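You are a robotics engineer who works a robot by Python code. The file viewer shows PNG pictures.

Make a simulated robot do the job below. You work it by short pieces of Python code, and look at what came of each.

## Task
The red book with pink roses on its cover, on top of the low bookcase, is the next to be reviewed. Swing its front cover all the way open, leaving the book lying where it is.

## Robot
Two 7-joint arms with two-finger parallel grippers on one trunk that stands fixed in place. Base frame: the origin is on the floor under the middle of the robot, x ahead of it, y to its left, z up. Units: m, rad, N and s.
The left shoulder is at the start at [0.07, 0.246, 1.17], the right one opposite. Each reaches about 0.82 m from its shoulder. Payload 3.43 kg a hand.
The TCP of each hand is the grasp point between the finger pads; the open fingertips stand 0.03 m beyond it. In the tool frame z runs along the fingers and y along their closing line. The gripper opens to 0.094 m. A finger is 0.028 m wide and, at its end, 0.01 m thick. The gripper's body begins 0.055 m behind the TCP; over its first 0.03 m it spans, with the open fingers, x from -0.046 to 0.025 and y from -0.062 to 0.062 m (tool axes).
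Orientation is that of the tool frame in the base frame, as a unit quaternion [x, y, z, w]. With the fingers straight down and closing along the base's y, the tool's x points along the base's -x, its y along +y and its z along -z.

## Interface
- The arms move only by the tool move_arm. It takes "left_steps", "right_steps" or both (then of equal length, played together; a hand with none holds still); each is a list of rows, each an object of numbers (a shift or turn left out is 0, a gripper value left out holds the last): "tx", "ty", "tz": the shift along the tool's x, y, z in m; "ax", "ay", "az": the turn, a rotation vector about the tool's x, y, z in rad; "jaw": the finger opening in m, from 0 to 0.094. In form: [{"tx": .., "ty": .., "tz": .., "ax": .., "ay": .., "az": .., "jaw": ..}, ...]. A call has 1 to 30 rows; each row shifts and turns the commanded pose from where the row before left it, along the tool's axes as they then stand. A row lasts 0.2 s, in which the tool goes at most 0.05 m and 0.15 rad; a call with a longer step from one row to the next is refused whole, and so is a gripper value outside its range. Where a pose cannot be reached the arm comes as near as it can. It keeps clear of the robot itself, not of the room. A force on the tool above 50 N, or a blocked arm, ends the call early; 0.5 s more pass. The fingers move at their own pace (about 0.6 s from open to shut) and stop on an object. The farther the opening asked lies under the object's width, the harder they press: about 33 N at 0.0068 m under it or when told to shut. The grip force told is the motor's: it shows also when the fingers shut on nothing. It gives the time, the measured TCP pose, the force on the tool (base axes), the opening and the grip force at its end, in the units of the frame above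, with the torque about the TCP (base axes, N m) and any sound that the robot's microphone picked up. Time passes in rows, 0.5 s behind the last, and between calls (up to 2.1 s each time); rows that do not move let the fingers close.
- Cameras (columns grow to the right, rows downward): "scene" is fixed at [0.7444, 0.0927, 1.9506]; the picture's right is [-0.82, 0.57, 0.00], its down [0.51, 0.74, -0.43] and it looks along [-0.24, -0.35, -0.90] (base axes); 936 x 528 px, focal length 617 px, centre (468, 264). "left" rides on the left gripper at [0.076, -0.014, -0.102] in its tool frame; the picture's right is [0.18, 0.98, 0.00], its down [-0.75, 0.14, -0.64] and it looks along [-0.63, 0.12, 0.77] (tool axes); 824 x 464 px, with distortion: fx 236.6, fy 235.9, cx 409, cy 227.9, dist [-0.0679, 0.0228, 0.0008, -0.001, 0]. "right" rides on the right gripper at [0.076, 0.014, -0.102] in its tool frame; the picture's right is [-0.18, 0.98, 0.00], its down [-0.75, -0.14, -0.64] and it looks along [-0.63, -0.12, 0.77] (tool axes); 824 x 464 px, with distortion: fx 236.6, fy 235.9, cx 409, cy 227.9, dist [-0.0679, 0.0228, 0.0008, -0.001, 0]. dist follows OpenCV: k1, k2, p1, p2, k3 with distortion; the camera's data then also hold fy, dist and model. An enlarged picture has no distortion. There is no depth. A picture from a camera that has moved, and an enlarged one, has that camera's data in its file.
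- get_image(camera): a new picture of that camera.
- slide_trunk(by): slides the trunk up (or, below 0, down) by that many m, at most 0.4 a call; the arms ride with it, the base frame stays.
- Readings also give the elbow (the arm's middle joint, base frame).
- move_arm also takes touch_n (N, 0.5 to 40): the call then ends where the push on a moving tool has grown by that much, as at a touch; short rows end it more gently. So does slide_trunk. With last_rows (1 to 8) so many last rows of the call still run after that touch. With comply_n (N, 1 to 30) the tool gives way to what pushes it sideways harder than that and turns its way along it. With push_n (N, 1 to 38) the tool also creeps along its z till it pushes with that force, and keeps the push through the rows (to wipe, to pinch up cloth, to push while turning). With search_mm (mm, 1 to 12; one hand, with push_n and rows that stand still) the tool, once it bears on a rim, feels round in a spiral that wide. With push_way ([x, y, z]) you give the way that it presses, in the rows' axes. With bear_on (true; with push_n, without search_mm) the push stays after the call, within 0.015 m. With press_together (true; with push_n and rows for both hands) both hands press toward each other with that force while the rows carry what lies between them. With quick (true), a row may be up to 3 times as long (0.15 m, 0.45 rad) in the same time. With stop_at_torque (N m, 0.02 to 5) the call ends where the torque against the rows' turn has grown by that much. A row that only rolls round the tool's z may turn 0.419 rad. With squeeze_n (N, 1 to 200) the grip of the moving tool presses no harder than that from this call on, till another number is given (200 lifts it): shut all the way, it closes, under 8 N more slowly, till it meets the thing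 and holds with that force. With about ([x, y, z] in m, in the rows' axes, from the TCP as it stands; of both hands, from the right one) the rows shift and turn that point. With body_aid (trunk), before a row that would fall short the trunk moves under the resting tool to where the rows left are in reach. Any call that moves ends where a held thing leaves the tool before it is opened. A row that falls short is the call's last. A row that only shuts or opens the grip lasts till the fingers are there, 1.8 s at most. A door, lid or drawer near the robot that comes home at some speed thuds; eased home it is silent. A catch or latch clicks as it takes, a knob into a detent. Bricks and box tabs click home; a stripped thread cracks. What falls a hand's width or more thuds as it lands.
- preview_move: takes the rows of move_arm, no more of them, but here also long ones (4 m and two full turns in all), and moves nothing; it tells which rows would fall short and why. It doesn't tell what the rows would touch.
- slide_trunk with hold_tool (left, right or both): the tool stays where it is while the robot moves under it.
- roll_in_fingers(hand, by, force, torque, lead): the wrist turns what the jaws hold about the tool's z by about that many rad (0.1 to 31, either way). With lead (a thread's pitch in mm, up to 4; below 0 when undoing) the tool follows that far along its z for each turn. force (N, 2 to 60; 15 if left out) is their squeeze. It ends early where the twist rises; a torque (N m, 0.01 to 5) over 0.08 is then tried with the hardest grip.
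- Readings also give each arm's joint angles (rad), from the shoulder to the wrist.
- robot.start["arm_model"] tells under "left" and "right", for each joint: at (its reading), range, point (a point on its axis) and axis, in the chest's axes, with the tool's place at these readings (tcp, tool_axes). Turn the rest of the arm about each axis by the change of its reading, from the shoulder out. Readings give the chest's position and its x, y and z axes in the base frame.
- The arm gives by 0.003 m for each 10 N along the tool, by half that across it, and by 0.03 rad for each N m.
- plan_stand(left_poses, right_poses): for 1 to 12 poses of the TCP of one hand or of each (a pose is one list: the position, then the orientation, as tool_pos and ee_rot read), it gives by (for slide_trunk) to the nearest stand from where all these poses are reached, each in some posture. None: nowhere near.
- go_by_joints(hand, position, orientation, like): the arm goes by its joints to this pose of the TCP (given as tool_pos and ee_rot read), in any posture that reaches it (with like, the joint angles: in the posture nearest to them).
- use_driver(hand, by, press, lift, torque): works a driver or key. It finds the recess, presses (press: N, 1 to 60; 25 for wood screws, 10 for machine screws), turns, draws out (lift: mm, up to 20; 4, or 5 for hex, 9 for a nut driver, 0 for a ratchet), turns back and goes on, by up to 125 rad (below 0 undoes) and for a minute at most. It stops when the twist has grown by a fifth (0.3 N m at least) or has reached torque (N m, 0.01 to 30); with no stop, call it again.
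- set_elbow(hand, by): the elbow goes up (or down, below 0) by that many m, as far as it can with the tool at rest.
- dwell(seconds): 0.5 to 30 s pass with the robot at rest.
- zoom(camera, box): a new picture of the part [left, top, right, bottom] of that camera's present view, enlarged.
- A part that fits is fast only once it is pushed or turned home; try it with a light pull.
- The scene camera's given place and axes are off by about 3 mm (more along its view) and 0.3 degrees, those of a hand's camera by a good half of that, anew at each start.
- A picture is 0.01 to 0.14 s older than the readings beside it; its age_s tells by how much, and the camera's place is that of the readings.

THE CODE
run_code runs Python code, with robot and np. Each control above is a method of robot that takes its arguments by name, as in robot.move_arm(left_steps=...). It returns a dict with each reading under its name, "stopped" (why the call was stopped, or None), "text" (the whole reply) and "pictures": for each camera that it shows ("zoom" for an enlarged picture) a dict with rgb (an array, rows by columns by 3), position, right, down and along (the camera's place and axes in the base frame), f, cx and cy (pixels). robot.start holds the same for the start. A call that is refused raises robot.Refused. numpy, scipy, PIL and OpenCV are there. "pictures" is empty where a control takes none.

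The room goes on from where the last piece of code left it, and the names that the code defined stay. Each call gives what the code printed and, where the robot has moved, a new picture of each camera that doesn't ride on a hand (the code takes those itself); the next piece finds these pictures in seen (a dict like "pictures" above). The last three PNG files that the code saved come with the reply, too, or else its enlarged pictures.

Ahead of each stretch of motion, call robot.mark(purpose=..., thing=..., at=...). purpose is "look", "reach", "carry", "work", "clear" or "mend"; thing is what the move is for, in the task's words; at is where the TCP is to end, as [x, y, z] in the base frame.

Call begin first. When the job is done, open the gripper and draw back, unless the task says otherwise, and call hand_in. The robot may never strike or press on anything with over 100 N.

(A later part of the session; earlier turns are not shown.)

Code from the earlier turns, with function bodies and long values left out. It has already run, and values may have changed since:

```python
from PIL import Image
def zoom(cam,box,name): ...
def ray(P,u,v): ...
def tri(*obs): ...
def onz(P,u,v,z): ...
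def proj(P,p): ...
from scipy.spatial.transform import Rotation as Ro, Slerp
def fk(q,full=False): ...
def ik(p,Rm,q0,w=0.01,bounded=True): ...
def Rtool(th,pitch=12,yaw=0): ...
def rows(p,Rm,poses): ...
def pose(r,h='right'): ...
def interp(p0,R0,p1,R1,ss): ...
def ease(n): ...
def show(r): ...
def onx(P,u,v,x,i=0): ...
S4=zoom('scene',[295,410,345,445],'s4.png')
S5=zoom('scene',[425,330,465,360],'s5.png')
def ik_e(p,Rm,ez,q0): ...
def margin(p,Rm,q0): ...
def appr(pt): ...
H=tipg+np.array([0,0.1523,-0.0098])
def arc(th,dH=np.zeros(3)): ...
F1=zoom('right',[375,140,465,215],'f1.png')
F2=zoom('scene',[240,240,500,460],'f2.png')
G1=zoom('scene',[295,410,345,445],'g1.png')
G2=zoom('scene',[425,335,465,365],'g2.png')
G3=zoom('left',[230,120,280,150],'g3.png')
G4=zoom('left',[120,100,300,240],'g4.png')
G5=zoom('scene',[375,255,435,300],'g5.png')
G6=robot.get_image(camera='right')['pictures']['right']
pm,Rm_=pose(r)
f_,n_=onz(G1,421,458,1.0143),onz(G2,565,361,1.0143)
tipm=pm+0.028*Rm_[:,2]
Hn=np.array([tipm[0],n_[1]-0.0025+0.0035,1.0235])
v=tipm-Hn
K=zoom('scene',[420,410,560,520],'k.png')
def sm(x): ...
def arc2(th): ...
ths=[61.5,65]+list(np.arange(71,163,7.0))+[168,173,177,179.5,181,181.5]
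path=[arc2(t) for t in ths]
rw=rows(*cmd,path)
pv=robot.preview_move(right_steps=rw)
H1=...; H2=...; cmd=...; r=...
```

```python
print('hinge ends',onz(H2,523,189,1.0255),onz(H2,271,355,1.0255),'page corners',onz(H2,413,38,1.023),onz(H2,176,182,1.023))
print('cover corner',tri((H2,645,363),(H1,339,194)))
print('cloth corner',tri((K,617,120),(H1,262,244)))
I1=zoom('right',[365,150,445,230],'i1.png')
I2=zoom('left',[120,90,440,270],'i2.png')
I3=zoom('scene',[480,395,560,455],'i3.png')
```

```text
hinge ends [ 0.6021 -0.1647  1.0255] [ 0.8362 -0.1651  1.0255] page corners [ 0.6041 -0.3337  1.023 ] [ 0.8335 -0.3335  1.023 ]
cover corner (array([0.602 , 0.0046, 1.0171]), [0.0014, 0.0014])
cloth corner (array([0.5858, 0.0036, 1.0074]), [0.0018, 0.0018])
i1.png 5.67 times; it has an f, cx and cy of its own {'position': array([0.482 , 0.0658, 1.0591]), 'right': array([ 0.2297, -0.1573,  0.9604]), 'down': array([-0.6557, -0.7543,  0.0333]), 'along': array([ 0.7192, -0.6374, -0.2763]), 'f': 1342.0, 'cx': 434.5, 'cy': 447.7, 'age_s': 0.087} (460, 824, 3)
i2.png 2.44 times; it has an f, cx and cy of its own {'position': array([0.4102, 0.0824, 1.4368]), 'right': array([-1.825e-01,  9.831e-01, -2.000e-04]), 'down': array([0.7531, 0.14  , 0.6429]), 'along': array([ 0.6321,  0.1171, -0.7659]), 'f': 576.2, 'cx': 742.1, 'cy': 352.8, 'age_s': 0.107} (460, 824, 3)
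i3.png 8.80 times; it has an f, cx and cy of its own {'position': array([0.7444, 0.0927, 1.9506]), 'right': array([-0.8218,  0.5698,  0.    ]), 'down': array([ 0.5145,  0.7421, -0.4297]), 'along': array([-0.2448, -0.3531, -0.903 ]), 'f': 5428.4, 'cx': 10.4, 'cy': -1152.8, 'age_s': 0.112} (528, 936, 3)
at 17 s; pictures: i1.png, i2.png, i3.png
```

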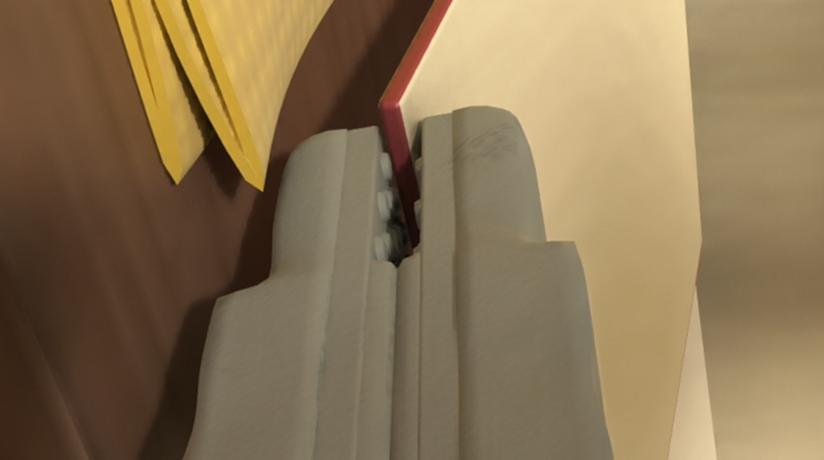

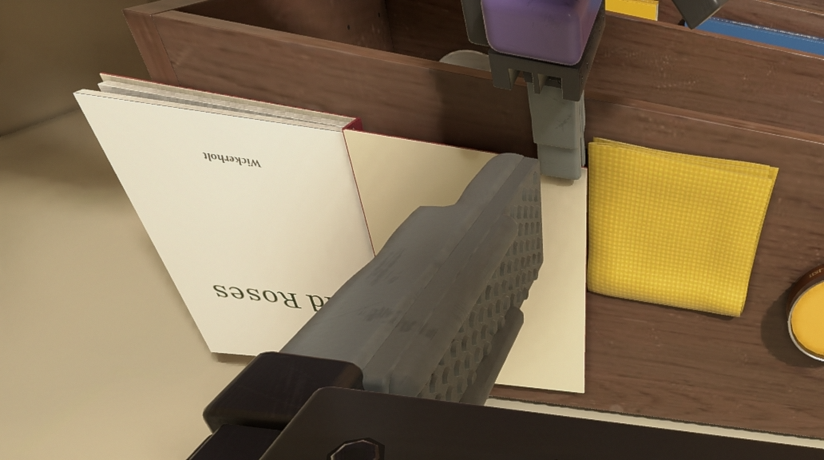

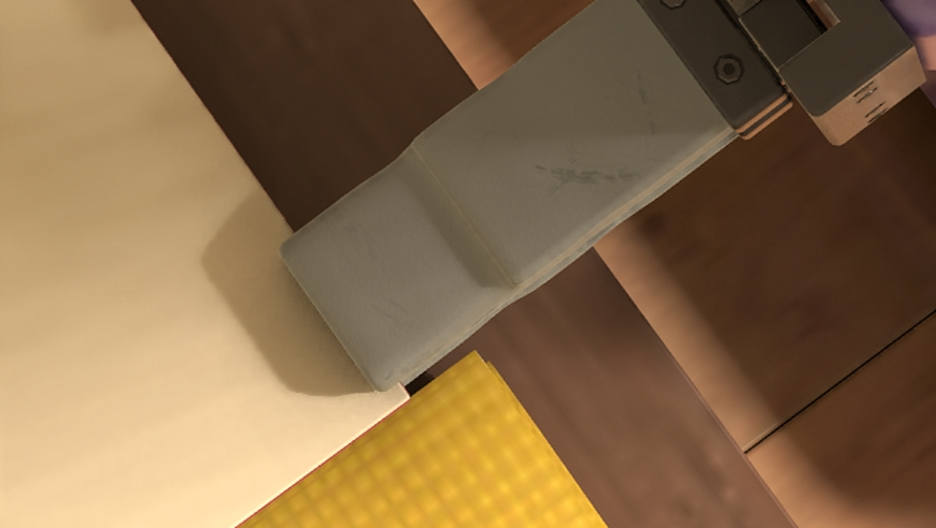

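```python
p,Rm=cmd
path=[(p+[0,0,0.003],Rm),(p+[0,0,0.004],Rm,0.009),(p+[-0.001,0,0.004],Rm),(p+[-0.004,0,0.004],Rm),(p+[-0.010,0,0.005],Rm),
      (p+[-0.024,-0.002,0.010],Rm),(p+[-0.048,-0.010,0.022],Rm),(p+[-0.072,-0.030,0.040],Rm,0.03),(p+[-0.088,-0.060,0.058],Rm,0.06),(p+[-0.096,-0.085,0.070],Rm,0.094),(p+[-0.098,-0.095,0.075],Rm)]
rw=rows(*cmd,path)
pv=robot.preview_move(right_steps=rw);print(pv['text'])
if 'every row is in reach' in pv['text']:
    robot.mark(purpose='clear',thing='front cover of the red book',at=path[-1][0].tolist())
    r=robot.move_arm(right_steps=rw[:2]);show(r)
    if r['stopped'] is None and r['right_grip_width']>0.006:
        r=robot.move_arm(right_steps=rw[2:]);cmd=path[-1][:2];print(r['text'])
    J1=zoom('left',[120,90,440,270],'j1.png')
    J2=zoom('scene',[240,250,600,528],'j2.png')
    J3=robot.get_image(camera='right')['pictures']['right'];Image.fromarray(J3['rgb']).save('j3.png')
```

```text
every row is in reach
None | {'time_s': 17.6, 'right_tool_pos': [0.5798, -0.0145, 1.0279], 'right_ee_rot': [0.551, 0.563, 0.429, 0.442], 'right_force': [-1.2, -0.2, 1.4], 'right_torque': [0.01, -0.07, 0.0], 'right_grip_width': 0.0083, 'right_finger_force': 0.0, 'right_joint angles': [1.553, 0.407, 1.312, 1.906, -0.424, 1.761, -0.344], 'right_elbow': [0.3476, -0.3365, 1.1601], "right joints allow a turn about the tool's z of": [4.189, -3.665], 'chest position': [0.0002, -0.0001, 1.171]}
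time_s: 20.0
left_tool_pos: [0.4878, 0.0984, 1.3337]
left_ee_rot: [0.0, 1.0, -0.001, 0.0]
left_force: [0.0, 0.0, -1.0]
left_torque: [0.03, 0.03, -0.01]
left_grip_width: 0.094
left_finger_force: 0.0
left_joint angles: [2.756, 0.056, 0.602, 1.077, 0.513, -2.203, 1.279]
left_elbow: [0.2019, 0.2486, 1.4311]
right_tool_pos: [0.4808, -0.1076, 1.0989]
right_ee_rot: [0.552, 0.562, 0.429, 0.442]
right_force: [0.7, 0.3, -0.2]
right_torque: [-0.01, -0.01, 0.0]
right_grip_width: 0.094
right_finger_force: 0.1
right_joint angles: [1.752, 0.817, 1.314, 2.464, -0.398, 1.943, -0.469]
right_elbow: [0.2861, -0.438, 1.202]
right joints allow a turn about the tool's z of: [4.538, -4.014]
trunk travel left (down, up): [-0.75, 0.09]
chest position: [-0.0008, -0.0004, 1.1712]
chest axes: [[1.0, 0.0, -0.0002], [0.0, 1.0, -0.0002], [0.0002, 0.0002, 1.0]]
j1.png 2.44 times; it has an f, cx and cy of its own {'position': array([0.4129, 0.0839, 1.4355]), 'right': array([-1.822e-01,  9.832e-01,  3.000e-04]), 'down': array([0.7534, 0.1394, 0.6425]), 'along': array([ 0.6317,  0.1173, -0.7663]), 'f': 576.2, 'cx': 742.1, 'cy': 352.8, 'age_s': 0.103} (460, 824, 3)
j2.png 1.90 times; it has an f, cx and cy of its own {'position': array([0.7444, 0.0927, 1.9506]), 'right': array([-0.8218,  0.5698,  0.    ]), 'down': array([ 0.5145,  0.7421, -0.4297]), 'along': array([-0.2448, -0.3531, -0.903 ]), 'f': 1171.6, 'cx': 559.2, 'cy': 26.6, 'age_s': 0.109} (528, 936, 3)
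at 20 s; pictures: scene, j1.png, j2.png, j3.png
```

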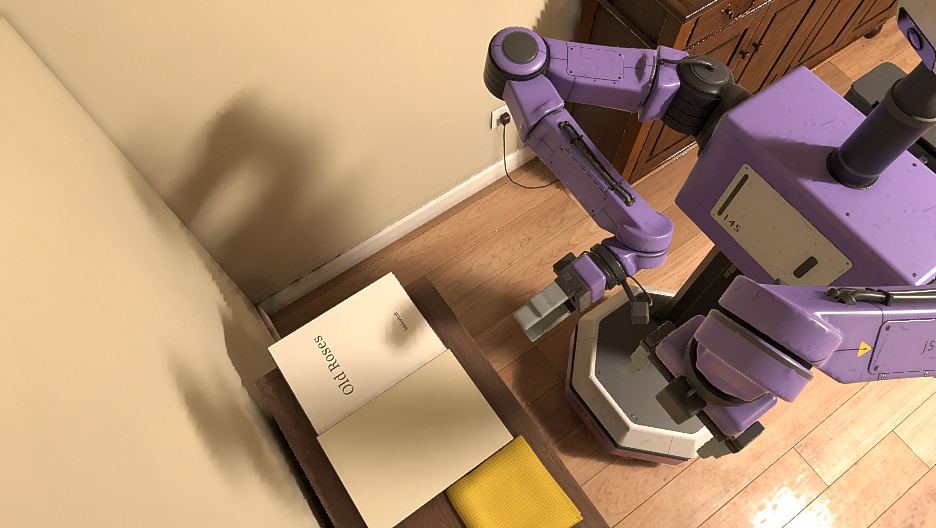

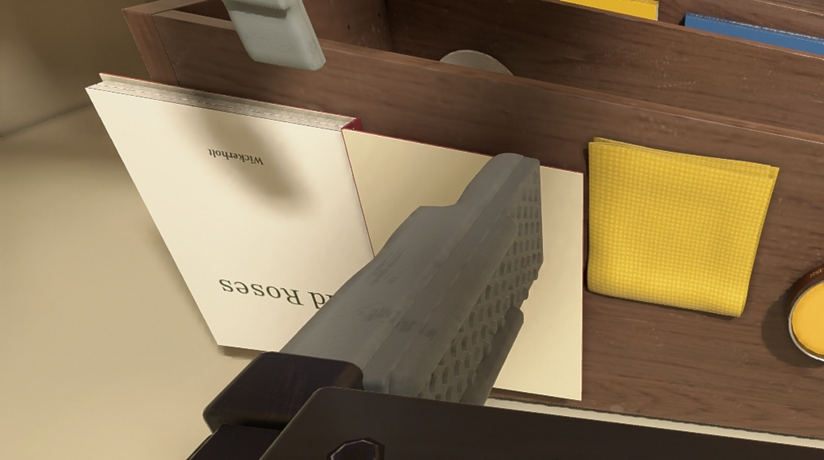

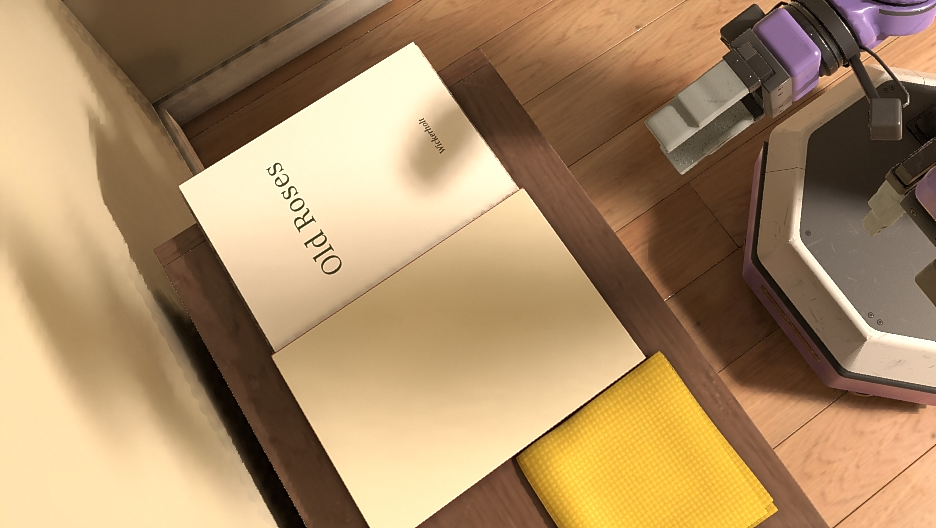

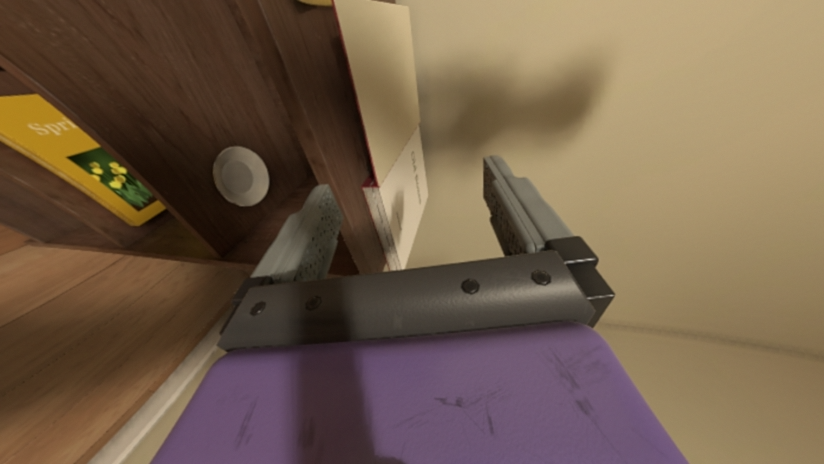

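```python
c,_=tri((J2,646,357),(J1,583,173));h,_=tri((J2,523,188),(J1,343,129));pg,_=tri((J2,415,42),(J1,85,88))
print(c,h,pg,'angle',180-np.degrees(np.arctan2(c[2]-h[2],c[1]-h[1]))-np.degrees(np.arctan2(pg[2]+0.002-h[2],h[1]-pg[1])))
print('hinge ends',onz(J2,523,188,1.0255),onz(J2,271,354,1.0255),'were',onz(S5,536,301,1.0255),onz(S4,415,384,1.0255))
K2=zoom('scene',[420,410,560,520],'k2.png')
```

```text
[0.6001 0.0013 1.0305] [ 0.6013 -0.166   1.0242] [ 0.6044 -0.3295  1.0238] angle 177.2827625788501
hinge ends [ 0.6016 -0.1654  1.0255] [ 0.8358 -0.1658  1.0255] were [ 0.5997 -0.1674  1.0255] [ 0.8349 -0.1668  1.0255]
k2.png 4.80 times; it has an f, cx and cy of its own {'position': array([0.7444, 0.0927, 1.9506]), 'right': array([-0.8218,  0.5698,  0.    ]), 'down': array([ 0.5145,  0.7421, -0.4297]), 'along': array([-0.2448, -0.3531, -0.903 ]), 'f': 2961.0, 'cx': 362.4, 'cy': -700.8, 'age_s': 0.109} (528, 936, 3)
at 20 s; pictures: k2.png
```

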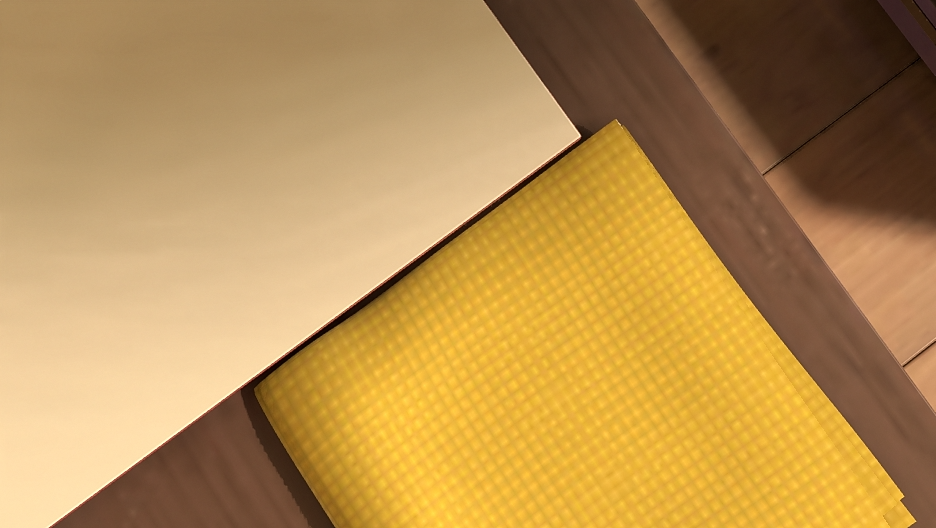

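Request:
hand_in()

```text
Handed in.
```

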